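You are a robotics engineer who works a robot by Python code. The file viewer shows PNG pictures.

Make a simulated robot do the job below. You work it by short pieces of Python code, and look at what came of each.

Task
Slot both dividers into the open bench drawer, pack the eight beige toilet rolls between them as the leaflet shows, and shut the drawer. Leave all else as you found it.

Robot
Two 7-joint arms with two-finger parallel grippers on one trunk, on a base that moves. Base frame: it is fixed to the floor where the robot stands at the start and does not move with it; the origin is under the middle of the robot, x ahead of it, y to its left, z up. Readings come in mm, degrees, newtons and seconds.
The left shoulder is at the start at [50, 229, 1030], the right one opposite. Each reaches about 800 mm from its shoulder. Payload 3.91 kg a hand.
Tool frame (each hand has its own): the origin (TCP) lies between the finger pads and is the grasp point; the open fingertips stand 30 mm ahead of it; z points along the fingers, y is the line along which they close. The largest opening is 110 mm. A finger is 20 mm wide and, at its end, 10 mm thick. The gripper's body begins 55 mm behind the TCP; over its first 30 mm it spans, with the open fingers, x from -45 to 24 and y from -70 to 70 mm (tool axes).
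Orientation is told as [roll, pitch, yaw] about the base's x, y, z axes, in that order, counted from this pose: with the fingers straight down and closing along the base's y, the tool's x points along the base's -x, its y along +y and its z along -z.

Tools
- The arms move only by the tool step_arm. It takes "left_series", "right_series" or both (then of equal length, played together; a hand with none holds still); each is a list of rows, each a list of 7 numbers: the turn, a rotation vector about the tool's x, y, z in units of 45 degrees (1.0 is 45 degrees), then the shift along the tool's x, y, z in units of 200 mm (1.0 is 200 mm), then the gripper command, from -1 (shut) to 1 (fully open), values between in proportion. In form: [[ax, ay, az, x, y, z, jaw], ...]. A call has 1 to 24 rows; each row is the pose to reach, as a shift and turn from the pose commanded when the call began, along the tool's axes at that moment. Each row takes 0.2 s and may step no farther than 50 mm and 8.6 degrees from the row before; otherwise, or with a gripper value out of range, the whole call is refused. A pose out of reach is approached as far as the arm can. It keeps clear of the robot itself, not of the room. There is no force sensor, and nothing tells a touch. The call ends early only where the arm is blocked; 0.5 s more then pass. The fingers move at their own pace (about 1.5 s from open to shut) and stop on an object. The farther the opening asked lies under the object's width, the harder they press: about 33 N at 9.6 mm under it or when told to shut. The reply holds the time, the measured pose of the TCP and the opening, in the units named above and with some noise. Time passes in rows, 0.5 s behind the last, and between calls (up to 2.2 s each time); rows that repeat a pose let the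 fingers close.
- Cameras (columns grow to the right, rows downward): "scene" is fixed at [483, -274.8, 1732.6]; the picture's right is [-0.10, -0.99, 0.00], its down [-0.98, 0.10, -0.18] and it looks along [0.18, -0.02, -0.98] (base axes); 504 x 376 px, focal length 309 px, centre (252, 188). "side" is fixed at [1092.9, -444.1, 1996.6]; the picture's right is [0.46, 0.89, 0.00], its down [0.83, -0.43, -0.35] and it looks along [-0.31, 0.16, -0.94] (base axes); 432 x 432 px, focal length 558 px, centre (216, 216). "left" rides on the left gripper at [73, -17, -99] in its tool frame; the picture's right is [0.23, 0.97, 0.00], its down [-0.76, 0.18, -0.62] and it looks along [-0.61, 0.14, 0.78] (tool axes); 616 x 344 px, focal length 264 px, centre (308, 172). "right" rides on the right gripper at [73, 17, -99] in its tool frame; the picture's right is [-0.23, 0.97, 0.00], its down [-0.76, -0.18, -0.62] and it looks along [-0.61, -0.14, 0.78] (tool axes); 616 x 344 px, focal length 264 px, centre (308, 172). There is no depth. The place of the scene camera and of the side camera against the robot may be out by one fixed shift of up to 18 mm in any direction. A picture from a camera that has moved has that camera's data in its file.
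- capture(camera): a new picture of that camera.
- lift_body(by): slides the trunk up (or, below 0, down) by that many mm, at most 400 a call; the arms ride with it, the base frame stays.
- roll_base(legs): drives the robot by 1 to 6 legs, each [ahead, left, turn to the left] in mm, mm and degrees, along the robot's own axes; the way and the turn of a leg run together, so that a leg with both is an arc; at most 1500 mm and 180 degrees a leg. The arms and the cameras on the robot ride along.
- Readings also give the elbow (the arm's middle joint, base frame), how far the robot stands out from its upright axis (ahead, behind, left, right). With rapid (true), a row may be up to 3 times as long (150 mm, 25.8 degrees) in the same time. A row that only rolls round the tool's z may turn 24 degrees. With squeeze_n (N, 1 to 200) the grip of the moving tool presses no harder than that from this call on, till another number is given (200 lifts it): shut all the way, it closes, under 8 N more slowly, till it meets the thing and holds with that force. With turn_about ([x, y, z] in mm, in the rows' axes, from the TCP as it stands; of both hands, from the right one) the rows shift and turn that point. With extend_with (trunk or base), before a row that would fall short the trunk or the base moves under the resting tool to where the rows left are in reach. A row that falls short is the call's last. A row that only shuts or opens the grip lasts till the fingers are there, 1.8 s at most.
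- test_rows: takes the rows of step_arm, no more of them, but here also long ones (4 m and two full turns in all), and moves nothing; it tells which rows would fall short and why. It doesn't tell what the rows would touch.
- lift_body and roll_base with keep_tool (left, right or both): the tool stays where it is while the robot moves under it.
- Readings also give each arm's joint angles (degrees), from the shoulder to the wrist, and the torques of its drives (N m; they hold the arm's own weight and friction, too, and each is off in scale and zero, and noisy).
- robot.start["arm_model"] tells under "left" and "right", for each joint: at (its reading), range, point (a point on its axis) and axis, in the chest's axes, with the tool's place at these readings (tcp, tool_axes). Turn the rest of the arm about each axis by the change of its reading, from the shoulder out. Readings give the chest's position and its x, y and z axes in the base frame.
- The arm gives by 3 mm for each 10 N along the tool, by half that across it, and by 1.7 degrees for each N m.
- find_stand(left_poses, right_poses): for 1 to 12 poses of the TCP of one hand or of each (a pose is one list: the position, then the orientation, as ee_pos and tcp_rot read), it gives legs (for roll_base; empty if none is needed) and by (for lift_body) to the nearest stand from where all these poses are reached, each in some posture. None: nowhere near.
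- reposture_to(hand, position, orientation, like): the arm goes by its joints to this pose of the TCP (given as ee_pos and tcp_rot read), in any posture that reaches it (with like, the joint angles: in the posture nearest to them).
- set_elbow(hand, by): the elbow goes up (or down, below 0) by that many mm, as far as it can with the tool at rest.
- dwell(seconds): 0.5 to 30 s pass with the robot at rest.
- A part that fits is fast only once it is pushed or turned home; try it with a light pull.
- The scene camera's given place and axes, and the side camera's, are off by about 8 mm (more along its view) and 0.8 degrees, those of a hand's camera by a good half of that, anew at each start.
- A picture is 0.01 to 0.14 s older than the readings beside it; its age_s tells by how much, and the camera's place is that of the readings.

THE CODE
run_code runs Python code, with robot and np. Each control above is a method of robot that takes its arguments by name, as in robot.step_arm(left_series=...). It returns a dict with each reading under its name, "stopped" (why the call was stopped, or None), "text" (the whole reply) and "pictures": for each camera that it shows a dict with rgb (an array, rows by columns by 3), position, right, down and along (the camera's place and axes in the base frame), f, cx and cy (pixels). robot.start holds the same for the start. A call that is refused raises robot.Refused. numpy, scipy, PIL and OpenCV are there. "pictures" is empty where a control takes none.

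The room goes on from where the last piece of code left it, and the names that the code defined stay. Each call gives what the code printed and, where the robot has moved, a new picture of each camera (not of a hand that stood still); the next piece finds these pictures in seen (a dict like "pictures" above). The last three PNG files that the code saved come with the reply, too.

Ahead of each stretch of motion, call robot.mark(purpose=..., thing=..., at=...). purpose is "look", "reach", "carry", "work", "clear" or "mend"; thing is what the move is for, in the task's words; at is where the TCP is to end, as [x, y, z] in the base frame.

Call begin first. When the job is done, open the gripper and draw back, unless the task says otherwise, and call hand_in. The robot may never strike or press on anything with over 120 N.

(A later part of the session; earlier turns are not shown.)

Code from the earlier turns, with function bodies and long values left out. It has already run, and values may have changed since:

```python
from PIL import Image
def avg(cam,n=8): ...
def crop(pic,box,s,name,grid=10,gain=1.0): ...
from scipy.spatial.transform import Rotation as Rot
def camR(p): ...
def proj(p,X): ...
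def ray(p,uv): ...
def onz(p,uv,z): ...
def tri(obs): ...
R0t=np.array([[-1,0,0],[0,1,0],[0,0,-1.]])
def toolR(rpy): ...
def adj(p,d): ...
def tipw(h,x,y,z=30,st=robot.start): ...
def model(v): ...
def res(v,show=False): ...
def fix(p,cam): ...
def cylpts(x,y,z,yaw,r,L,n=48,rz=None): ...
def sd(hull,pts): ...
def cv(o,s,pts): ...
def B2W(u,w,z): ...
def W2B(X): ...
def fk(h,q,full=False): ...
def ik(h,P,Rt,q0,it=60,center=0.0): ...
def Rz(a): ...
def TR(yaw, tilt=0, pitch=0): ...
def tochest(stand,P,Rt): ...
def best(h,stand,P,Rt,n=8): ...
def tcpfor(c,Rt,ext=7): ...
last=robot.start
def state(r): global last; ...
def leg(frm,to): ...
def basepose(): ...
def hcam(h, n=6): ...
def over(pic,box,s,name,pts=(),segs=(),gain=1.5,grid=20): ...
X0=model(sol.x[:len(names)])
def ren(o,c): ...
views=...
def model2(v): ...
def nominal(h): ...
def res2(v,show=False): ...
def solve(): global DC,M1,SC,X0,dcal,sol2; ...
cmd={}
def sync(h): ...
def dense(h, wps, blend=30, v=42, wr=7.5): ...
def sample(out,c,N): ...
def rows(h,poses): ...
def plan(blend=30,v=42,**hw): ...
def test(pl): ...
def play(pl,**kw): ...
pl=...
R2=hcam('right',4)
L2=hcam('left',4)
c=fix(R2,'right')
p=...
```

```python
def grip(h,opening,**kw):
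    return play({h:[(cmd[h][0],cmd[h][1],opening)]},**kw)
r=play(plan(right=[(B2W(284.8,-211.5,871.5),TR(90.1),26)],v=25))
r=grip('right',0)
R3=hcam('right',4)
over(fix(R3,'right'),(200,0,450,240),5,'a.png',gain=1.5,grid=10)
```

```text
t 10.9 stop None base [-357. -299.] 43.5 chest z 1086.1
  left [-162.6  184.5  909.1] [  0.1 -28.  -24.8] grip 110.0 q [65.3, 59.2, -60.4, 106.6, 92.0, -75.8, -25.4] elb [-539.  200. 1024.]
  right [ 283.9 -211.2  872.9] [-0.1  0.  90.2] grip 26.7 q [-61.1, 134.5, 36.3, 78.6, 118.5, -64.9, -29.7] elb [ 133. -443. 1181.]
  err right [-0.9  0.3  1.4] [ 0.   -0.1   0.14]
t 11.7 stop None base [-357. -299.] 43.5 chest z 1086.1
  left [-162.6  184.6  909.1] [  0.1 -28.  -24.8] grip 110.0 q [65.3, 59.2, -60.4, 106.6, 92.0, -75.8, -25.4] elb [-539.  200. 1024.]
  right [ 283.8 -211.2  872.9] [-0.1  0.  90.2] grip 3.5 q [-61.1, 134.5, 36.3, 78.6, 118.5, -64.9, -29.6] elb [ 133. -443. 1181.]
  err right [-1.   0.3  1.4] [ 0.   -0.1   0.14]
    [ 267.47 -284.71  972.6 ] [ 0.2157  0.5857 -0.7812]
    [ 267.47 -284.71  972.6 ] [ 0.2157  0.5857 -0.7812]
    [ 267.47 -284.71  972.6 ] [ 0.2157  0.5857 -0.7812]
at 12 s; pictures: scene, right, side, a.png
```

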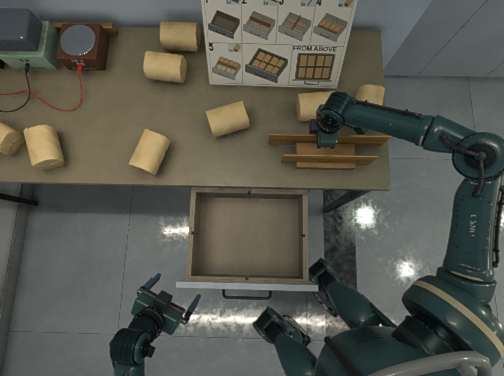

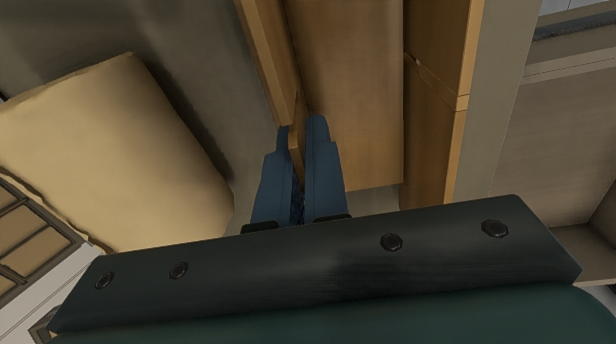

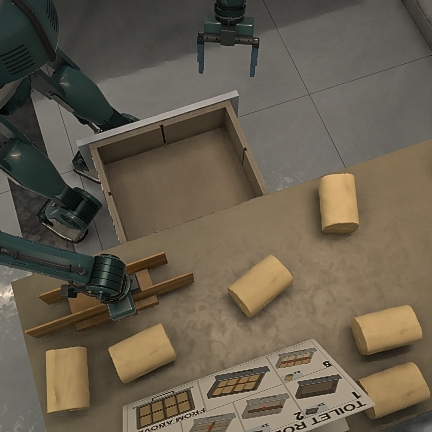

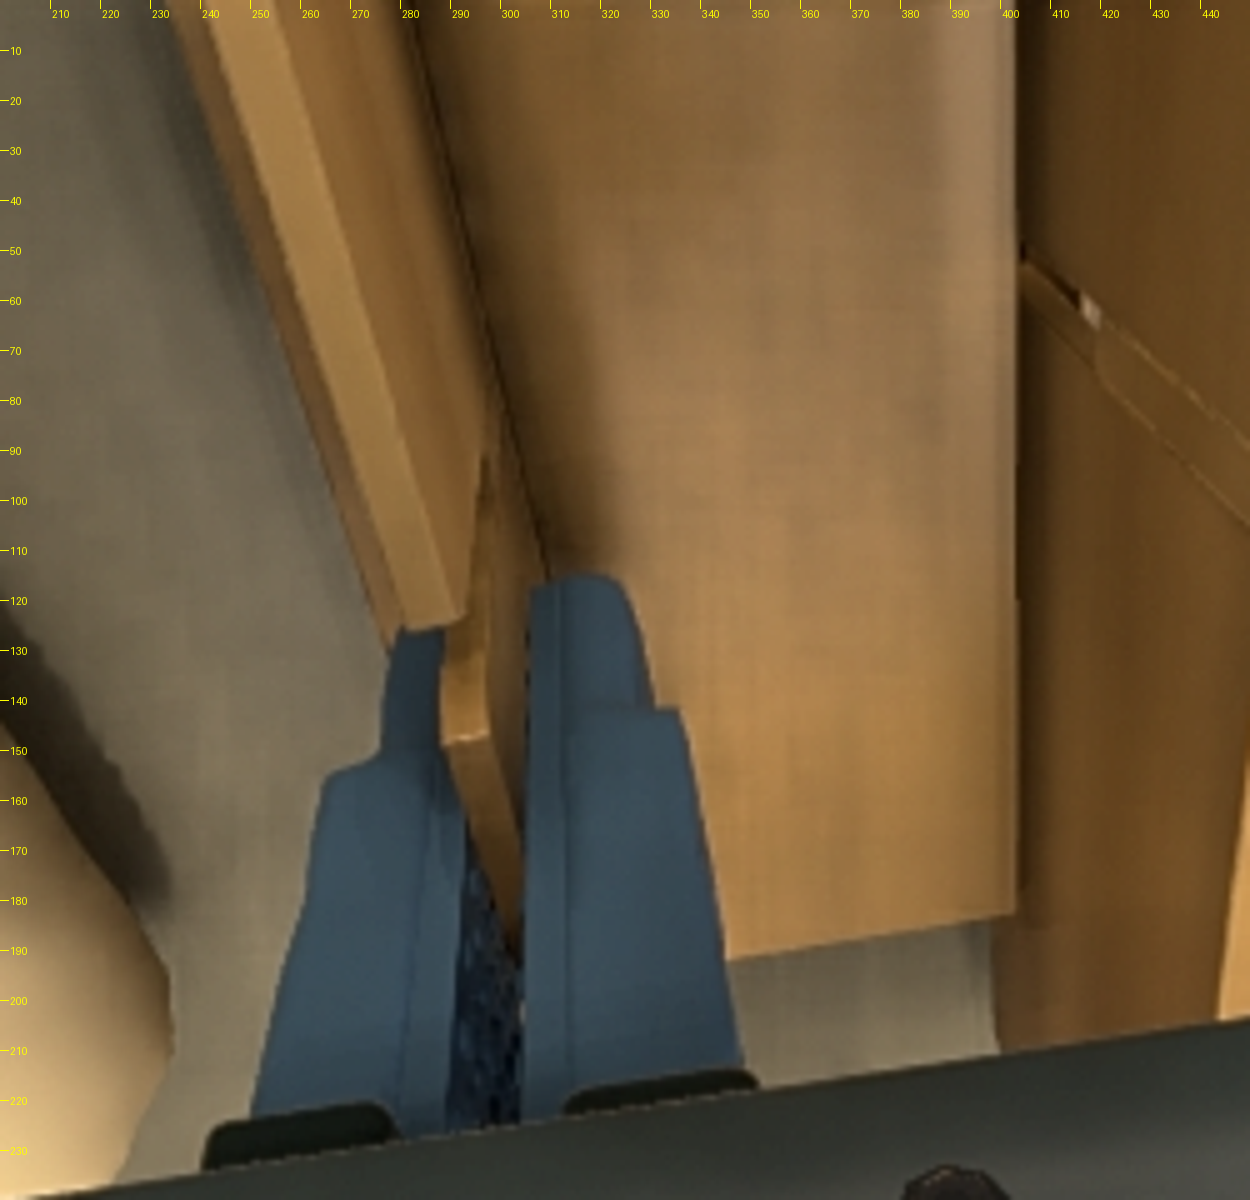

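```python
c2=fix(R2,'right');c3=fix(R3,'right')
def intool(X,h='right'): return toolR(last[h+'_tcp_rot']).T@(X-np.array(last[h+'_ee_pos']))
Ns=[]
for a,b in [((660,321),(408,633)),((697,320),(464,621)),((678,397),(443,745)),((707,396),(488,736))]:
    X,e=tri([(c2,cv((150,0),4.5,a)),(c3,cv((200,0),5,b))]); Ns.append(X); print(W2B(X).round(1),intool(X).round(1),e)
Nc=np.mean(Ns,0); print(W2B(Nc).round(1),intool(Nc).round(1))
offx=intool(Nc)[0]
robot.mark(purpose='carry',thing='long divider',at=B2W(-0.6,0.4+offx,735).round().tolist())
pl=plan(right=[(cmd['right'][0]+[0,0,35],None,None,18),(cmd['right'][0]+[0,0,118],None,None,35),(B2W(130,-60,975),None,None),(B2W(-0.6,0.4+offx,905),TR(90.0),None),(B2W(-0.6,0.4+offx,843),TR(90.0),None,28)],blend=[10,22,60,40])
r=test(pl)
```

```text
[ 287.1 -237.7  882.5] [26.5 -3.2 -9.6] [array([0.3, 0.1]), array([-0.4, -0.1])]
[ 283.1 -235.9  879.2] [24.7  0.8 -6.3] [array([-0.2, -0.1]), array([0.3, 0.1])]
[ 286.9 -228.3  884. ] [ 17.1  -3.1 -11.1] [array([0.4, 0.1]), array([-0.6, -0.1])]
[ 283.6 -226.8  881.6] [15.5  0.3 -8.7] [array([0.2, 0. ]), array([-0.3, -0. ])]
[ 285.2 -232.2  881.8] [21.  -1.3 -8.9]
17 rows; right hand would fall short: row 10, 11, 12, 13, 14, 15, 16, 17 (row 10: joint 1, 2 at its end (1 is at the shoulder); short by 6.0 mm and 0.0 degrees; another posture of the arm reaches the last pose; with extend_with the robot looks for a place from which the rows are in reach)
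at 12 s; pictures: scene, side
```

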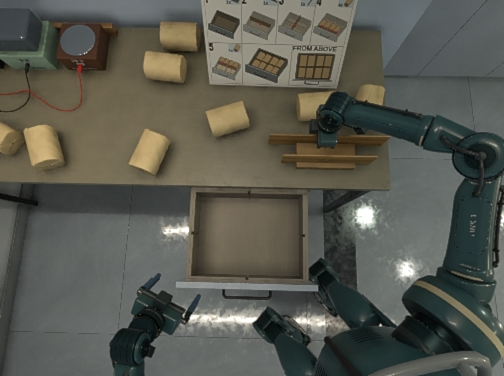

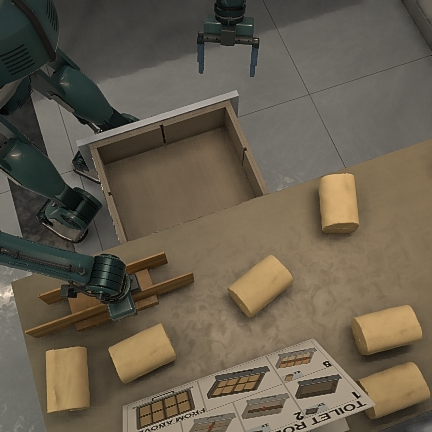

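```python
def chest():
    return np.array(last['chest position']),np.array(last['chest axes']).T
def fkw(h,q):
    c,A=chest(); p,r,ax,pts=fk(h,q,True); return c+A@p,A@r,c+pts@A.T
def ikw(h,P,Rt,q0):
    c,A=chest(); return ik(h,A.T@(P-c),A.T@Rt,q0)
qn=np.array(last['right_joint angles']); print(W2B(fkw('right',qn)[0]).round(1))
def sweep(qa,qb,show=True):
    worst=0;low=1e9
    for t in np.linspace(0,1,11):
        q=qa+(qb-qa)*t;p,r,pts=fkw('right',q)
        cs=[W2B(p+r@[x,0,68]) for x in(199,-157)]; tilt=np.degrees(np.arccos(-r[2,2])); worst=max(worst,tilt); low=min(low,cs[0][2],cs[1][2])
        if show: print(round(t,1),W2B(p).round(),'tilt',round(tilt),'ends',cs[0].round(),cs[1].round(),'elb',W2B(pts[3]).round())
    return worst,low
for A_,B_ in [((284,-211,1000),(0,21,900)),((200,-250,990),(0,21,900))]:
    qa,e=ikw('right',B2W(*A_),TR(90),qn); print('qa',qa.round(),e)
    for q0 in ([65,0,-70,65,65,-100,10],[95,10,-110,65,90,-80,10]):
        qb,e=ikw('right',B2W(*B_),TR(90),q0); print('qb',qb.round(),e); sweep(qa,qb)
```

```text
[ 284.1 -211.2  872.3]
qa [-48. 136.  39.  75. 123. -81. -32.] 0.006491311489965911
qb [  71.   10.  -64.   84.   68. -110.   20.] 0.024540208079627732
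code20:13: RuntimeWarning: invalid value encountered in arccos
  cs=[W2B(p+r@[x,0,68]) for x in(199,-157)]; tilt=np.degrees(np.arccos(-r[2,2])); worst=max(worst,tilt); low=min(low,cs[0][2],cs[1][2])
Traceback (most recent call last):
  File "code20", line 19, in <module>
    qb,e=ikw('right',B2W(*B_),TR(90),q0); print('qb',qb.round(),e); sweep(qa,qb)
                                                                    ~~~~~^^^^^^^
  File "code20", line 14, in sweep
    if show: print(round(t,1),W2B(p).round(),'tilt',round(tilt),'ends',cs[0].round(),cs[1].round(),'elb',W2B(pts[3]).round())
                                                    ~~~~~^^^^^^
ValueError: cannot convert float NaN to integer
at 12 s; pictures: none, as the robot has not moved
```

```python
def sweep(qa,qb,show=True):
    worst=0;low=1e9
    for t in np.linspace(0,1,11):
        q=qa+(qb-qa)*t;p,r,pts=fkw('right',q)
        cs=[W2B(p+r@[x,0,68]) for x in(199,-157)]; tilt=np.degrees(np.arccos(np.clip(-r[2,2],-1,1))); worst=max(worst,tilt); low=min(low,cs[0][2],cs[1][2])
        if show: print(round(t,1),W2B(p).round(),'tilt',round(tilt),'ends',cs[0].round(),cs[1].round(),'elb',W2B(pts[3]).round())
    return worst,low
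for A_,B_ in [((284,-211,1000),(0,21,900)),((170,-330,990),(0,21,900))]:
    qa,e=ikw('right',B2W(*A_),TR(90),qn); print('qa',qa.round(),e)
    for q0 in ([65,0,-70,65,65,-100,10],[95,10,-110,65,90,-80,10]):
        qb,e=ikw('right',B2W(*B_),TR(90),q0); print('qb',qb.round(),e); sweep(qa,qb)
```

```text
qa [-48. 136.  39.  75. 123. -81. -32.] 0.006491311489965911
qb [  71.   10.  -64.   84.   68. -110.   20.] 0.024540208079627732
0.0 [ 284. -211. 1000.] tilt 0 ends [ 284. -410.  932.] [284. -54. 932.] elb [ 114. -456. 1228.]
0.1 [ 325. -327. 1011.] tilt 2 ends [ 269. -517.  941.] [ 372. -177.  945.] elb [ 100. -533. 1218.]
0.2 [ 330. -420.  984.] tilt 2 ends [ 226. -588.  912.] [ 410. -283.  920.] elb [  84. -595. 1182.]
0.3 [ 314. -469.  927.] tilt 8 ends [ 175. -612.  859.] [ 410. -344.  860.] elb [  71. -632. 1126.]
0.4 [ 286. -465.  858.] tilt 16 ends [ 128. -592.  802.] [ 384. -344.  785.] elb [  66. -640. 1060.]
0.5 [ 254. -411.  799.] tilt 24 ends [  91. -537.  757.] [ 341. -287.  721.] elb [  69. -617.  997.]
0.6 [ 217. -324.  766.] tilt 29 ends [  64. -463.  733.] [ 286. -189.  686.] elb [  80. -567.  947.]
0.7 [ 175. -221.  766.] tilt 29 ends [  44. -382.  732.] [221. -77. 687.] elb [  93. -495.  920.]
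0.8 [ 124. -122.  795.] tilt 25 ends [  29. -304.  752.] [148.  29. 719.] elb [ 100. -412.  920.]
0.9 [ 65. -39. 844.] tilt 15 ends [  15. -235.  787.] [ 73. 115. 771.] elb [  97. -329.  948.]
1.0 [  0.  21. 900.] tilt 0 ends [   0. -178.  832.] [  0. 178. 832.] elb [  78. -254.  996.]
qb [  99.   14. -101.   84.  100.  -82.   22.] 0.01023541111795247
0.0 [ 284. -211. 1000.] tilt 0 ends [ 284. -410.  932.] [284. -54. 932.] elb [ 114. -456. 1228.]
0.1 [ 327. -328. 1015.] tilt 4 ends [ 265. -512.  935.] [ 381. -176.  957.] elb [  96. -537. 1224.]
0.2 [ 333. -416.  986.] tilt 8 ends [ 221. -568.  895.] [ 423. -278.  937.] elb [  77. -600. 1189.]
0.3 [ 317. -449.  924.] tilt 16 ends [ 169. -568.  834.] [ 425. -324.  878.] elb [  66. -636. 1132.]
0.4 [ 290. -420.  856.] tilt 25 ends [ 122. -519.  778.] [ 399. -297.  809.] elb [  68. -638. 1067.]
0.5 [ 254. -340.  809.] tilt 34 ends [  80. -439.  744.] [ 351. -209.  759.] elb [  82. -607. 1010.]
0.6 [ 207. -235.  795.] tilt 39 ends [  43. -354.  738.] [282. -90. 745.] elb [ 104. -548.  976.]
0.7 [ 149. -134.  811.] tilt 39 ends [  11. -281.  752.] [194.  24. 762.] elb [ 125. -472.  973.]
0.8 [ 85. -55. 842.] tilt 32 ends [ -12. -229.  776.] [103. 108. 791.] elb [ 135. -391. 1002.]
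0.9 [ 31.  -5. 873.] tilt 19 ends [ -18. -197.  802.] [ 31. 156. 815.] elb [ 127. -318. 1058.]
1.0 [  0.  21. 900.] tilt 0 ends [   0. -178.  832.] [  0. 178. 832.] elb [  95. -261. 1130.]
qa [-15. 107.  23. 116. 108. -90. -15.] 0.0013956246944579322
qb [  71.   10.  -64.   84.   68. -110.   20.] 0.024540208079627732
0.0 [ 170. -330.  990.] tilt 0 ends [ 170. -529.  922.] [ 170. -173.  922.] elb [  72. -614. 1176.]
0.1 [ 190. -352.  967.] tilt 5 ends [ 151. -543.  885.] [ 214. -193.  909.] elb [  67. -636. 1128.]
0.2 [ 199. -357.  934.] tilt 11 ends [ 129. -535.  845.] [ 240. -199.  884.] elb [  67. -641. 1076.]
0.3 [ 199. -341.  898.] tilt 16 ends [ 108. -508.  808.] [ 248. -184.  851.] elb [  71. -627. 1025.]
0.4 [ 190. -305.  866.] tilt 21 ends [  87. -467.  779.] [ 240. -148.  820.] elb [  78. -597.  981.]
0.5 [ 173. -254.  844.] tilt 24 ends [  69. -417.  763.] [217. -95. 796.] elb [  88. -553.  948.]
0.6 [ 149. -193.  834.] tilt 25 ends [  52. -363.  758.] [181. -33. 784.] elb [  97. -498.  928.]
0.7 [ 117. -130.  838.] tilt 23 ends [  37. -310.  764.] [137.  31. 784.] elb [ 103. -436.  924.]
0.8 [ 80. -72. 852.] tilt 19 ends [  23. -261.  780.] [ 88.  89. 793.] elb [ 103. -372.  935.]
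0.9 [ 40. -21. 874.] tilt 11 ends [  11. -217.  803.] [ 41. 138. 809.] elb [  96. -310.  960.]
1.0 [  0.  21. 900.] tilt 0 ends [   0. -178.  832.] [  0. 178. 832.] elb [  78. -254.  996.]
qb [  99.   14. -101.   84.  100.  -82.   22.] 0.01023541111795247
0.0 [ 170. -330.  990.] tilt 0 ends [ 170. -529.  922.] [ 170. -173.  922.] elb [  72. -614. 1176.]
0.1 [ 183. -345.  964.] tilt 9 ends [ 139. -530.  875.] [ 208. -183.  914.] elb [  66. -637. 1129.]
0.2 [ 186. -336.  931.] tilt 18 ends [ 107. -503.  831.] [ 226. -174.  895.] elb [  67. -640. 1079.]
0.3 [ 178. -303.  900.] tilt 26 ends [  77. -456.  798.] [ 224. -141.  872.] elb [  76. -623. 1032.]
0.4 [ 161. -251.  878.] tilt 33 ends [  49. -399.  779.] [203. -87. 854.] elb [  91. -587.  995.]
0.5 [ 133. -189.  868.] tilt 37 ends [  22. -340.  774.] [165. -22. 845.] elb [ 108. -537.  975.]
0.6 [  98. -127.  868.] tilt 37 ends [  -1. -289.  779.] [114.  42. 842.] elb [ 124. -478.  973.]
0.7 [ 58. -73. 875.] tilt 34 ends [ -20. -248.  789.] [ 59.  95. 841.] elb [ 134. -415.  991.]
0.8 [ 24. -31. 882.] tilt 26 ends [ -28. -218.  801.] [ 13. 134. 837.] elb [ 134. -356. 1026.]
0.9 [  2.  -1. 889.] tilt 15 ends [ -22. -196.  814.] [-10. 160. 831.] elb [ 122. -303. 1074.]
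1.0 [  0.  21. 900.] tilt 0 ends [   0. -178.  832.] [  0. 178. 832.] elb [  95. -261. 1130.]
at 12 s; pictures: none, as the robot has not moved
```

```python
def follow(q,A,B,n=8,Ra=None,Rb=None):
    for t in np.linspace(0,1,n+1)[1:]:
        q,e=ikw('right',A+(B-A)*t,TR(90),q)
    return q,e
qup,_=follow(qn,B2W(284,-211,872),B2W(284,-211,990))
out=[]
for A_ in [(150,-230,990),(150,-300,990),(110,-240,990),(110,-300,990),(80,-200,990),(180,-260,990)]:
    qa,e=follow(qup,B2W(284,-211,990),B2W(*A_))
    for B_ in [(80,-200,960),(50,-120,950),(20,-50,930)]:
        for q0 in ([50,40,-45,115,70,-108,0],[70,40,-65,115,90,-95,0],[90,40,-85,115,100,-85,0]):
            qb,e2=ikw('right',B2W(*B_),TR(90),q0)
            w_,lo=sweep(qa,qb,False); out.append((round(w_,1),round(lo),A_,B_,qa.round(),qb.round(),round(e+e2,1)))
for o in sorted(out,key=lambda o:o[0])[:20]: print(o)
```

```text
(np.float64(11.5), 856, (110, -300, 990), (80, -200, 960), array([-18., 112.,  28., 125., 112., -85.,  -3.]), array([  69.,   52.,  -51.,  120.,   89., -115.,   17.]), np.float64(0.1))
(np.float64(12.0), 861, (80, -200, 990), (80, -200, 960), array([-33., 135.,  39., 118., 122., -71.,   4.]), array([  69.,   52.,  -51.,  120.,   89., -115.,   17.]), np.float64(0.1))
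(np.float64(12.1), 853, (150, -300, 990), (80, -200, 960), array([-21., 113.,  28., 118., 111., -85., -10.]), array([  69.,   52.,  -51.,  120.,   89., -115.,   17.]), np.float64(0.1))
(np.float64(12.2), 856, (110, -240, 990), (80, -200, 960), array([-29., 126.,  35., 119., 118., -76.,  -1.]), array([  69.,   52.,  -51.,  120.,   89., -115.,   17.]), np.float64(0.1))
(np.float64(12.8), 855, (150, -230, 990), (80, -200, 960), array([-33., 128.,  35., 110., 118., -76.,  -8.]), array([  69.,   52.,  -51.,  120.,   89., -115.,   17.]), np.float64(0.1))
(np.float64(13.0), 854, (110, -300, 990), (80, -200, 960), array([-18., 112.,  28., 125., 112., -85.,  -3.]), array([  78.,   55.,  -62.,  120.,   92., -108.,   17.]), np.float64(0.0))
(np.float64(13.1), 851, (180, -260, 990), (80, -200, 960), array([-31., 122.,  33., 107., 115., -79., -14.]), array([  69.,   52.,  -51.,  120.,   89., -115.,   17.]), np.float64(0.4))
(np.float64(13.4), 850, (150, -300, 990), (80, -200, 960), array([-21., 113.,  28., 118., 111., -85., -10.]), array([  78.,   55.,  -62.,  120.,   92., -108.,   17.]), np.float64(0.0))
(np.float64(13.7), 854, (110, -240, 990), (80, -200, 960), array([-29., 126.,  35., 119., 118., -76.,  -1.]), array([  78.,   55.,  -62.,  120.,   92., -108.,   17.]), np.float64(0.0))
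(np.float64(13.8), 858, (80, -200, 990), (80, -200, 960), array([-33., 135.,  39., 118., 122., -71.,   4.]), array([  78.,   55.,  -62.,  120.,   92., -108.,   17.]), np.float64(0.0))
(np.float64(14.2), 852, (150, -230, 990), (80, -200, 960), array([-33., 128.,  35., 110., 118., -76.,  -8.]), array([  78.,   55.,  -62.,  120.,   92., -108.,   17.]), np.float64(0.0))
(np.float64(14.2), 848, (180, -260, 990), (80, -200, 960), array([-31., 122.,  33., 107., 115., -79., -14.]), array([  78.,   55.,  -62.,  120.,   92., -108.,   17.]), np.float64(0.3))
(np.float64(17.1), 846, (110, -300, 990), (80, -200, 960), array([-18., 112.,  28., 125., 112., -85.,  -3.]), array([ 98.,  58., -87., 120.,  99., -97.,  16.]), np.float64(0.0))
(np.float64(17.3), 841, (150, -300, 990), (80, -200, 960), array([-21., 113.,  28., 118., 111., -85., -10.]), array([ 98.,  58., -87., 120.,  99., -97.,  16.]), np.float64(0.0))
(np.float64(17.3), 831, (110, -300, 990), (50, -120, 950), array([-18., 112.,  28., 125., 112., -85.,  -3.]), array([  72.,   36.,  -58.,  111.,   83., -115.,   23.]), np.float64(0.1))
(np.float64(17.8), 825, (150, -300, 990), (50, -120, 950), array([-21., 113.,  28., 118., 111., -85., -10.]), array([  72.,   36.,  -58.,  111.,   83., -115.,   23.]), np.float64(0.1))
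(np.float64(17.9), 830, (110, -240, 990), (50, -120, 950), array([-29., 126.,  35., 119., 118., -76.,  -1.]), array([  72.,   36.,  -58.,  111.,   83., -115.,   23.]), np.float64(0.1))
(np.float64(18.0), 834, (80, -200, 990), (50, -120, 950), array([-33., 135.,  39., 118., 122., -71.,   4.]), array([  72.,   36.,  -58.,  111.,   83., -115.,   23.]), np.float64(0.1))
(np.float64(18.2), 845, (110, -240, 990), (80, -200, 960), array([-29., 126.,  35., 119., 118., -76.,  -1.]), array([ 98.,  58., -87., 120.,  99., -97.,  16.]), np.float64(0.0))
(np.float64(18.2), 839, (180, -260, 990), (80, -200, 960), array([-31., 122.,  33., 107., 115., -79., -14.]), array([ 98.,  58., -87., 120.,  99., -97.,  16.]), np.float64(0.3))
at 12 s; pictures: none, as the robot has not moved
```

```python
pl=plan(right=[(cmd['right'][0]+[0,0,35],None,None,18),(cmd['right'][0]+[0,0,122],None,None,35),(B2W(125,-235,995),None,None)],blend=[10,25])
r=test(pl)
if 'every row' in r['text']:
    r=play(pl)
    qa=np.array(last['right_joint angles'])
    qb,e=ikw('right',B2W(70,-195,965),TR(90),[78,55,-62,120,92,-108,17]); print(qb.round(),e); sweep(qa,qb)
```

```text
9 rows; every row is in reach
t 14.0 stop None base [-357. -299.] 43.5 chest z 1086.1
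  left [-162.5  184.6  909. ] [  0.1 -28.  -24.8] grip 110.0 q [65.3, 59.2, -60.4, 106.6, 92.0, -75.8, -25.4] elb [-539.  200. 1024.]
  right [ 126.5 -235.5  992.3] [-0.1 -0.1 90.2] grip 3.5 q [-30.6, 126.5, 35.2, 115.1, 118.0, -76.5, -4.6] elb [  87. -526. 1244.]
  err right [ 1.5 -0.5 -2.7] [ 0.1  -0.1   0.14]
[  78.   54.  -62.  121.   93. -109.   19.] 0.0004610083409415335
0.0 [ 127. -236.  994.] tilt 0 ends [ 128. -435.  926.] [126. -79. 926.] elb [  87. -528. 1244.]
0.1 [ 152. -282. 1002.] tilt 1 ends [ 122. -477.  929.] [ 178. -126.  937.] elb [  73. -575. 1229.]
0.2 [ 164. -319.  998.] tilt 3 ends [ 107. -506.  921.] [ 209. -165.  938.] elb [  62. -611. 1203.]
0.3 [ 166. -341.  986.] tilt 6 ends [  89. -519.  905.] [ 221. -190.  929.] elb [  57. -635. 1167.]
0.4 [ 160. -346.  970.] tilt 9 ends [  71. -518.  886.] [ 220. -196.  915.] elb [  58. -646. 1128.]
0.5 [ 150. -336.  954.] tilt 12 ends [  57. -505.  870.] [ 207. -184.  900.] elb [  66. -641. 1090.]
0.6 [ 137. -314.  942.] tilt 15 ends [  48. -485.  859.] [ 185. -158.  890.] elb [  80. -624. 1058.]
0.7 [ 121. -284.  938.] tilt 15 ends [  45. -462.  856.] [ 156. -125.  885.] elb [  98. -594. 1037.]
0.8 [ 104. -252.  941.] tilt 13 ends [  48. -438.  861.] [125. -91. 886.] elb [ 116. -556. 1028.]
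0.9 [  86. -221.  950.] tilt 8 ends [  57. -415.  874.] [ 95. -61. 890.] elb [ 133. -513. 1034.]
1.0 [  70. -195.  965.] tilt 0 ends [  70. -394.  897.] [ 70. -38. 897.] elb [ 145. -469. 1055.]
at 14 s; pictures: scene, right, side
```

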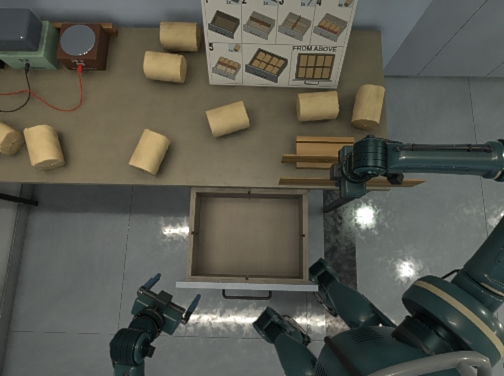

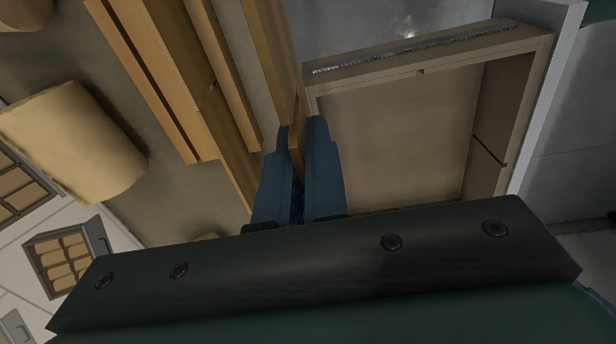

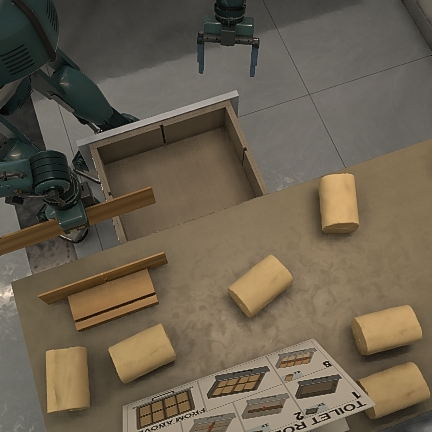

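```python
R4=hcam('right',4)
over(fix(R4,'right'),(295,0,595,210),5,'a.png',pts=X0.values(),gain=1.8,grid=10)
def rpy(Rt): return Rot.from_matrix(Rt@R0t.T).as_euler('xyz',degrees=True).tolist()
Bp=B2W(60,-190,985)
qb,e=ikw('right',Bp,TR(90),[82,55,-64,120,95,-108,17]); print(qb.round(),e); print(sweep(qa,qb))
r=robot.reposture_to(hand='right',position=Bp.tolist(),orientation=rpy(TR(90)),like=qb.tolist()); state(r)
sync('right'); cmd['right'][2]=0
pl=plan(right=[(B2W(10,-20,940),TR(90),None),(B2W(-0.6,21.2,895),TR(90.0),None),(B2W(-0.6,21.2,843),TR(90.0),None,25)],blend=[40,25])
r=test(pl)
```

```text
[ 110.43 -308.58 1093.  ] [ 0.2142  0.5852 -0.7821]
    [ 110.43 -308.58 1093.  ] [ 0.2142  0.5852 -0.7821]
    [ 110.43 -308.58 1093.  ] [ 0.2142  0.5852 -0.7821]
[  83.   52.  -64.  120.   97. -110.   22.] 0.001280835551890985
0.0 [ 127. -236.  994.] tilt 0 ends [ 128. -435.  926.] [126. -79. 926.] elb [  87. -528. 1244.]
0.1 [ 152. -283. 1003.] tilt 2 ends [ 120. -477.  930.] [ 179. -126.  940.] elb [  72. -576. 1229.]
0.2 [ 163. -319. 1001.] tilt 4 ends [ 102. -504.  922.] [ 209. -165.  943.] elb [  61. -613. 1201.]
0.3 [ 163. -339.  990.] tilt 7 ends [  82. -514.  906.] [ 221. -188.  936.] elb [  56. -637. 1165.]
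0.4 [ 157. -343.  975.] tilt 11 ends [  63. -510.  889.] [ 218. -191.  923.] elb [  58. -646. 1125.]
0.5 [ 146. -330.  961.] tilt 15 ends [  48. -495.  875.] [ 203. -177.  911.] elb [  68. -640. 1087.]
0.6 [ 132. -306.  952.] tilt 17 ends [  39. -474.  867.] [ 179. -149.  903.] elb [  83. -620. 1056.]
0.7 [ 114. -275.  951.] tilt 17 ends [  35. -451.  867.] [ 148. -115.  901.] elb [ 102. -588. 1037.]
0.8 [  96. -243.  957.] tilt 14 ends [  38. -428.  875.] [115. -81. 904.] elb [ 121. -547. 1033.]
0.9 [  77. -214.  969.] tilt 9 ends [  47. -407.  891.] [ 84. -53. 910.] elb [ 138. -503. 1044.]
1.0 [  60. -190.  985.] tilt 0 ends [  60. -389.  917.] [ 60. -33. 917.] elb [ 147. -458. 1071.]
(np.float64(16.899722862398107), np.float64(866.5911772700551))
Traceback (most recent call last):
  File "code24", line 7, in <module>
    r=robot.reposture_to(hand='right',position=Bp.tolist(),orientation=rpy(TR(90)),like=qb.tolist()); state(r)
Refused: it found no way there; nothing moved
at 14 s; pictures: scene, side, a.png
```

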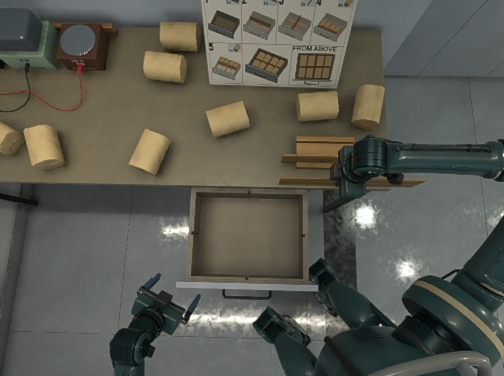

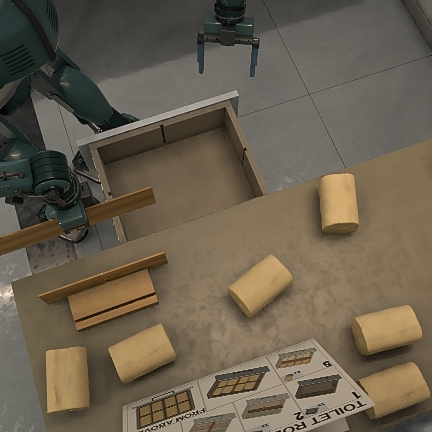

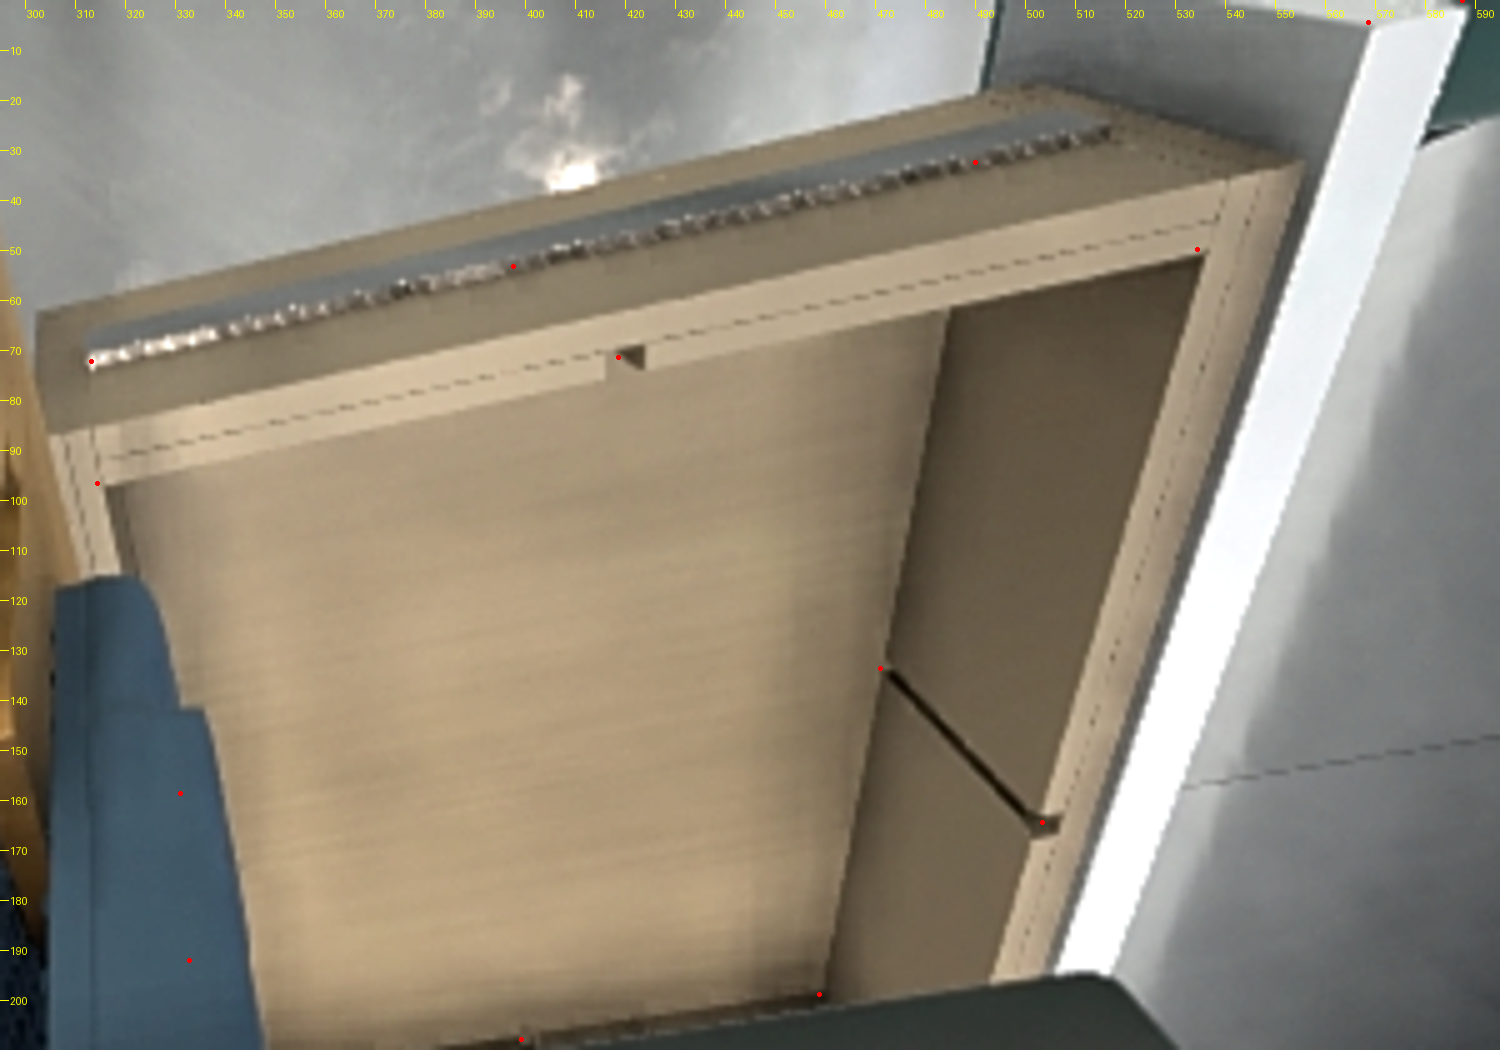

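```python
views.append(('R',R4,dict(BR=(316,97.4),gR=(420,72.4),FR=(536,50.8),gFb=(472.2,133.8),gF=(504.2,165.2),FLb=(459.8,199.2),pRb=(569,6))))
solve()
def quiet(pl):
    N=len(next(iter(pl.values()))); idx=np.unique(np.linspace(0,N-1,min(N,24)).round().astype(int))
    return robot.test_rows(**{h+'_series':rows(h,[p[i] for i in idx]) for h,p in pl.items()})['text']
end=[(B2W(-0.6,21.2,860),TR(90.0),None),(B2W(-0.6,21.2,735),TR(90.0),None)]
print('direct',quiet(plan(right=end)))
for via in [(60,-250,900),(100,-350,900),(60,-330,900),(100,-400,950),(50,-380,950),(0,-300,900),(110,-450,960),(60,-450,900)]:
    print(via,quiet(plan(right=[(B2W(*via),TR(90),None)]+end,blend=5))[:230])
```

```text
1 D lRbf [0.7 0.8]; 2 R FR [ 1.1 -0.2]; 4 L BLb [0.4 0.8]; 4 L gBb [ 0.3 -1. ]; 4 L sL [-0.8  0.5]; 5 R gB [0.8 0.3]; 5 R sR [ 0.1 -0.7]; 6 L gRb [-0.1  0.9]; 
x0 532.42+-0.39; y0 -255.57+-0.33; psi -7.27+-0.07; a 171.74+-0.22; b 130.64+-0.21; g 3.69+-0.20; zt 763.34+-0.56; zf 667.25+-0.78; pa 214.67+-0.33; pb0 146.91+-0.37; pb1 164.62+-0.40; pz 769.32+-0.72; lx 786.95+-0.94; ly -525.37+-0.58; lpsi -7.11+-0.16; ll 177.52+-0.44; sx 725.26+-0.75; sy -516.87+-0.52; sl 136.30+-0.43; dz 883.04+-0.97; tz 798.58+-3.30; Tx 623.05+-1.27; Ty -710.07+-1.34; bz 805.54+-1.30
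[0.21, -1.47, -2.66, 0.34, -0.41, 0.11, 1.73, -0.95, -3.88, -0.01, -0.29, -0.07, 1.1, 0.19, 1.38, 0.01, 0.26, -0.28, 1.31, 1.3, -2.15, 0.17, 0.12, -0.05, 5.32, 4.56, 8.21] 40.609236803752744
drawer [-0.96  0.45  0.  ] 0.07 long [ 286.  -234.6    0. ] short [ 223.7 -234.1    0. ] 0.23
direct right hand would fall short: row 5, 6, 7, 8, 9, 10, 11, 12 (row 5: joint 1, 2 at its end (1 is at the shoulder); short by 4.0 mm and 0.0 degrees; another posture of the arm reaches the last pose; with extend_with the robot looks for a place from which the rows are in reach)
(60, -250, 900) right hand would fall short: row 7, 8, 9, 10, 11, 12, 13, 14 (row 7: joint 1, 2 at its end (1 is at the shoulder); short by 5.0 mm and 0.0 degrees; another posture of the arm reaches the last pose; with extend_with the robot looks
(100, -350, 900) right hand would fall short: row 11, 12, 13, 14, 15, 16, 17 (row 11: joint 1, 2 at its end (1 is at the shoulder); short by 39.0 mm and 0.0 degrees; another posture of the arm reaches the last pose; with extend_with the robot look
(60, -330, 900) right hand would fall short: row 10, 11, 12, 13, 14, 15, 16 (row 10: joint 1, 2 at its end (1 is at the shoulder); short by 35.0 mm and 0.0 degrees; another posture of the arm reaches the last pose; with extend_with the robot look
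(100, -400, 950) right hand would fall short: row 13, 14, 15, 16, 17, 18, 19 (row 13: joint 1, 2 at its end (1 is at the shoulder); short by 37.0 mm and 0.0 degrees; another posture of the arm reaches the last pose; with extend_with the robot look
(50, -380, 950) right hand would fall short: row 12, 13, 14, 15, 16, 17, 18 (row 12: joint 1, 2 at its end (1 is at the shoulder); short by 36.0 mm and 0.0 degrees; another posture of the arm reaches the last pose; with extend_with the robot look
(0, -300, 900) right hand would fall short: row 5, 9, 10, 11, 12, 13, 14, 15, 16 (row 5: joint 4 at its end (1 is at the shoulder); short by 19.0 mm and 0.0 degrees; another posture of the arm reaches the last pose; with extend_with the robot lo
(110, -450, 960) right hand would fall short: row 15, 16, 17, 18, 19, 20, 21 (row 15: joint 1, 2 at its end (1 is at the shoulder); short by 29.0 mm and 0.0 degrees; another posture of the arm reaches the last pose; with extend_with the robot look
(60, -450, 900) right hand would fall short: row 6, 7, 8, 9, 15, 16, 17, 18, 19, 20, 21 (row 6: joint 4, 6 at its end (1 is at the shoulder); short by 8.0 mm and 0.0 degrees; another posture of the arm reaches the last pose; with extend_with the
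at 14 s; pictures: scene, side
```

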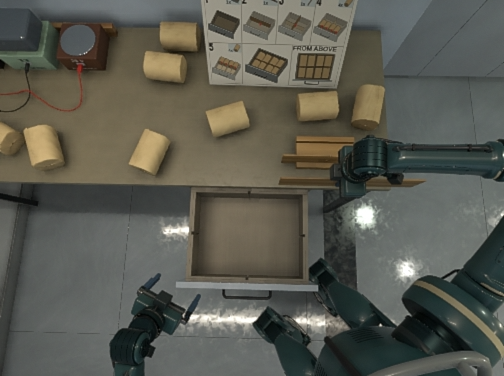

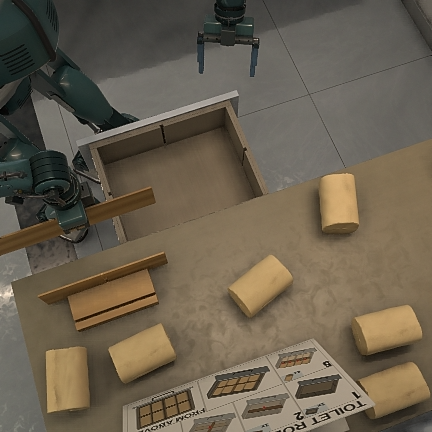

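```python
def sweep2(qa,qb):
    worst=0;clr=1e9;sag=1e9;dev=0
    pa=fkw('right',qa)[0];pb=fkw('right',qb)[0]
    for t in np.linspace(0,1,15):
        p,r,pts=fkw('right',qa+(qb-qa)*t); worst=max(worst,np.degrees(np.arccos(np.clip(-r[2,2],-1,1)))); sag=min(sag,p[2]-min(pa[2],pb[2]))
        for x in np.linspace(-157,199,9):
            c=W2B(p+r@[x,0,69]); top=884 if (c[0]>190) else 800
            clr=min(clr,c[2]-top)
    return worst,clr,sag
cands=[]
for B_ in [(100,-330,985),(100,-280,985),(90,-230,985),(70,-260,975),(60,-190,985),(60,-190,1020),(30,-100,1000),(30,-100,960),(0,0,980)]:
    for q0 in ([50,55,-35,120,80,-112,10],[70,55,-55,120,90,-105,10],[90,55,-78,120,100,-95,10],[105,55,-95,120,110,-88,10]):
        qb,e=ikw('right',B2W(*B_),TR(90),q0)
        if e<1 and qb[1]<80: cands.append((*np.round(sweep2(qa,qb)),B_,qb.round()))
cands=[c for c in sorted(cands,key=lambda c:c[0]) if c[1]>=35 and c[2]>-48]
for c in cands: print(c)
done=False
for c in cands:
    try:
        r=robot.reposture_to(hand='right',position=B2W(*c[3]).tolist(),orientation=rpy(TR(90)),like=c[4].tolist()); print('accepted',c); state(r); done=True; break
    except robot.Refused as ex: print('refused',c[3],c[4],ex)
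```

```text
(np.float64(3.0), np.float64(112.0), np.float64(-2.0), (100, -330, 985), array([  46.,   77.,  -22.,  130.,  100., -115.,    3.]))
(np.float64(7.0), np.float64(41.0), np.float64(-14.0), (100, -280, 985), array([  65.,   68.,  -42.,  126.,   97., -115.,    9.]))
(np.float64(8.0), np.float64(42.0), np.float64(-14.0), (100, -280, 985), array([  72.,   70.,  -50.,  126.,   98., -112.,    8.]))
(np.float64(9.0), np.float64(42.0), np.float64(-16.0), (70, -260, 975), array([  66.,   63.,  -45.,  129.,   97., -115.,   17.]))
(np.float64(10.0), np.float64(37.0), np.float64(-15.0), (70, -260, 975), array([  72.,   65.,  -52.,  129.,   98., -111.,   16.]))
(np.float64(11.0), np.float64(46.0), np.float64(-17.0), (100, -280, 985), array([  94.,   74.,  -76.,  126.,  102., -104.,    7.]))
(np.float64(13.0), np.float64(43.0), np.float64(-16.0), (70, -260, 975), array([  94.,   69.,  -77.,  129.,  102., -102.,   15.]))
(np.float64(14.0), np.float64(47.0), np.float64(-21.0), (100, -280, 985), array([112.,  74., -95., 126., 104., -99.,   6.]))
(np.float64(16.0), np.float64(46.0), np.float64(-18.0), (70, -260, 975), array([111.,  70., -96., 129., 104., -96.,  13.]))
(np.float64(19.0), np.float64(42.0), np.float64(-28.0), (90, -230, 985), array([111.,  64., -96., 121., 104., -96.,  11.]))
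(np.float64(19.0), np.float64(44.0), np.float64(-23.0), (60, -190, 1020), array([  86.,   50.,  -60.,  118.,  101., -115.,   23.]))
(np.float64(19.0), np.float64(44.0), np.float64(-23.0), (60, -190, 1020), array([  86.,   50.,  -60.,  118.,  101., -115.,   23.]))
(np.float64(21.0), np.float64(50.0), np.float64(-21.0), (60, -190, 1020), array([  99.,   53.,  -76.,  118.,  105., -106.,   21.]))
(np.float64(24.0), np.float64(39.0), np.float64(-31.0), (60, -190, 985), array([110.,  55., -96., 120., 105., -93.,  19.]))
(np.float64(25.0), np.float64(54.0), np.float64(-20.0), (60, -190, 1020), array([114.,  54., -93., 118., 110., -97.,  18.]))
(np.float64(33.0), np.float64(36.0), np.float64(-44.0), (30, -100, 1000), array([110.,  36., -95., 107., 107., -92.,  24.]))
accepted (np.float64(3.0), np.float64(112.0), np.float64(-2.0), (100, -330, 985), array([  46.,   77.,  -22.,  130.,  100., -115.,    3.]))
t 17.1 stop None base [-357. -299.] 43.5 chest z 1092.2
  left [-162.5  184.6  909.1] [  0.1 -28.  -24.8] grip 110.0 q [64.7, 59.3, -60.7, 106.6, 91.6, -75.0, -25.7] elb [-539.  201. 1028.]
  right [  99.4 -329.3  985.3] [ 0.   0.1 89.9] grip 3.5 q [41.9, 76.7, -18.6, 130.4, 98.3, -114.7, 2.7] elb [  92. -603. 1048.]
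at 17 s; pictures: scene, right, side
```

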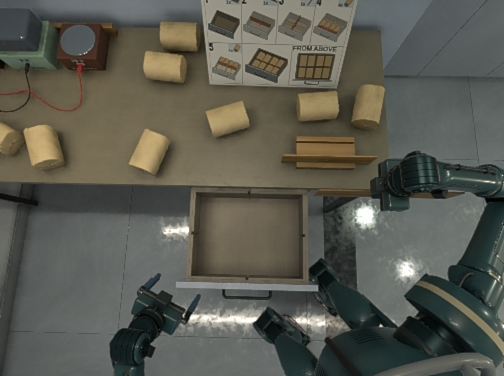

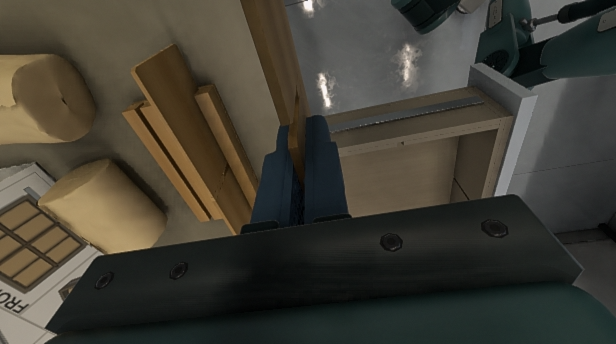

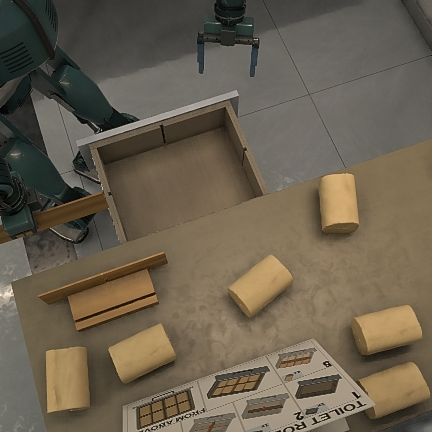

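```python
cmd['right']=[B2W(100,-330,985),TR(90),0]
robot.mark(purpose='carry',thing='long divider',at=B2W(-1,21.3,735).round().tolist())
pl=plan(right=[(B2W(20,-60,895),TR(90),None),(B2W(-1,21.3,868),TR(90.0),None,35),(B2W(-1,21.3,842),TR(90.0),None,15)],blend=[40,13])
r=test(pl); print(quiet(plan(right=[(B2W(-1,21.3,868),TR(90.0),None),(B2W(-1,21.3,735),TR(90.0),None)])))
if 'every row' in r['text']: r=play(pl)
```

```text
13 rows; every row is in reach
every row is in reach
t 20.0 stop None base [-357. -299.] 43.5 chest z 1093.5
  left [-162.5  184.5  909. ] [  0.1 -28.  -24.8] grip 110.0 q [64.5, 59.3, -60.8, 106.5, 91.5, -74.8, -25.8] elb [-538.  199. 1030.]
  right [ -2.7  23.1 841.4] [ 0.   0.  89.9] grip 3.5 q [74.1, 12.8, -79.4, 82.3, 73.7, -94.7, 21.0] elb [  87. -260. 1014.]
  err right [-1.7  1.8 -0.6] [ 0.    0.   -0.06]
at 20 s; pictures: scene, right, side
```

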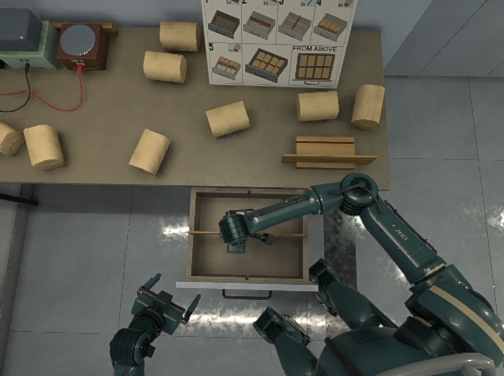

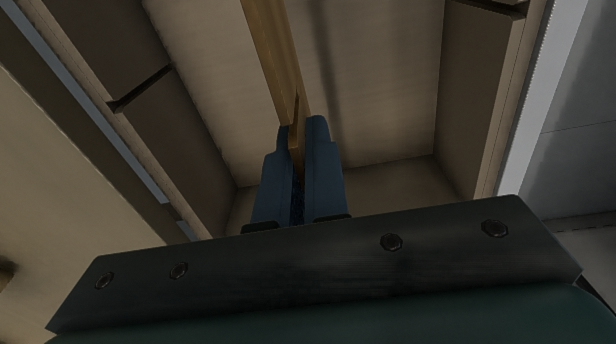

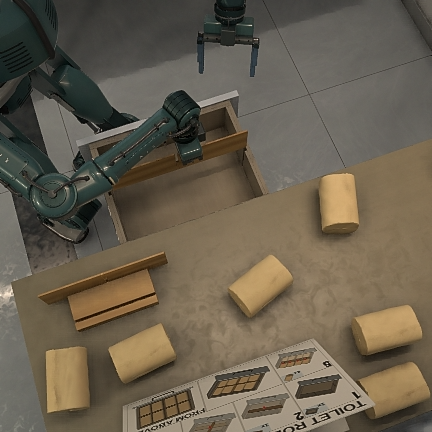

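```python
def divsegs(half,offx,offy=0,top=-10,bot=67.5,th=2,h='right'):
    Rt=toolR(last[h+'_tcp_rot']);p=np.array(last[h+'_ee_pos']);S=[]
    for y in(-th,th):
        c=[p+Rt@[offx+sx*half,offy+y,z] for sx,z in((1,top),(-1,top),(-1,bot),(1,bot))]
        S+=[(c[i],c[(i+1)%4]) for i in range(4)]
    return S
L5=hcam('left',6);R5=hcam('right',4);S5=avg('scene');D5=avg('side')
sg=divsegs(177.5,21)
G=[X0[k] for k in('gL','gR','gF','gB','FL','BL','FLb','BLb','gBb','gFb')]
def pair(pic,box,s,name,gain=1.5):
    over(pic,box,s,'t1.png',pts=G,segs=sg,gain=gain,grid=10);crop(pic,box,s,'t2.png',gain=gain)
    a=Image.open('t1.png');b=Image.open('t2.png');im=Image.new('RGB',(a.width*2,a.height));im.paste(b,(0,0));im.paste(a,(a.width,0));im.save(name)
pair(fix(L5,'left'),(300,100,365,185),12,'t_a.png');pair(fix(L5,'left'),(90,110,155,185),12,'t_b.png')
over(fix(R5,'right'),(80,0,560,240),3.2,'c.png',pts=G,segs=sg,gain=2.2)
Image.open('t_a.png').save('a.png');Image.open('t_b.png').save('b.png');Image.open('c.png').save('c.png')
```

```text
[-270.78  215.39  962.  ] [ 0.8404 -0.3571 -0.4077]
    [-270.78  215.39  962.  ] [ 0.8404 -0.3571 -0.4077]
    [-270.78  215.39  962.  ] [ 0.8404 -0.3571 -0.4077]
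    [-19.25 -49.53 940.9 ] [ 0.2182  0.584  -0.7818]
    [-19.25 -49.53 940.9 ] [ 0.2182  0.584  -0.7818]
    [-19.25 -49.53 940.9 ] [ 0.2182  0.584  -0.7818]
at 20 s; pictures: a.png, b.png, c.png
```

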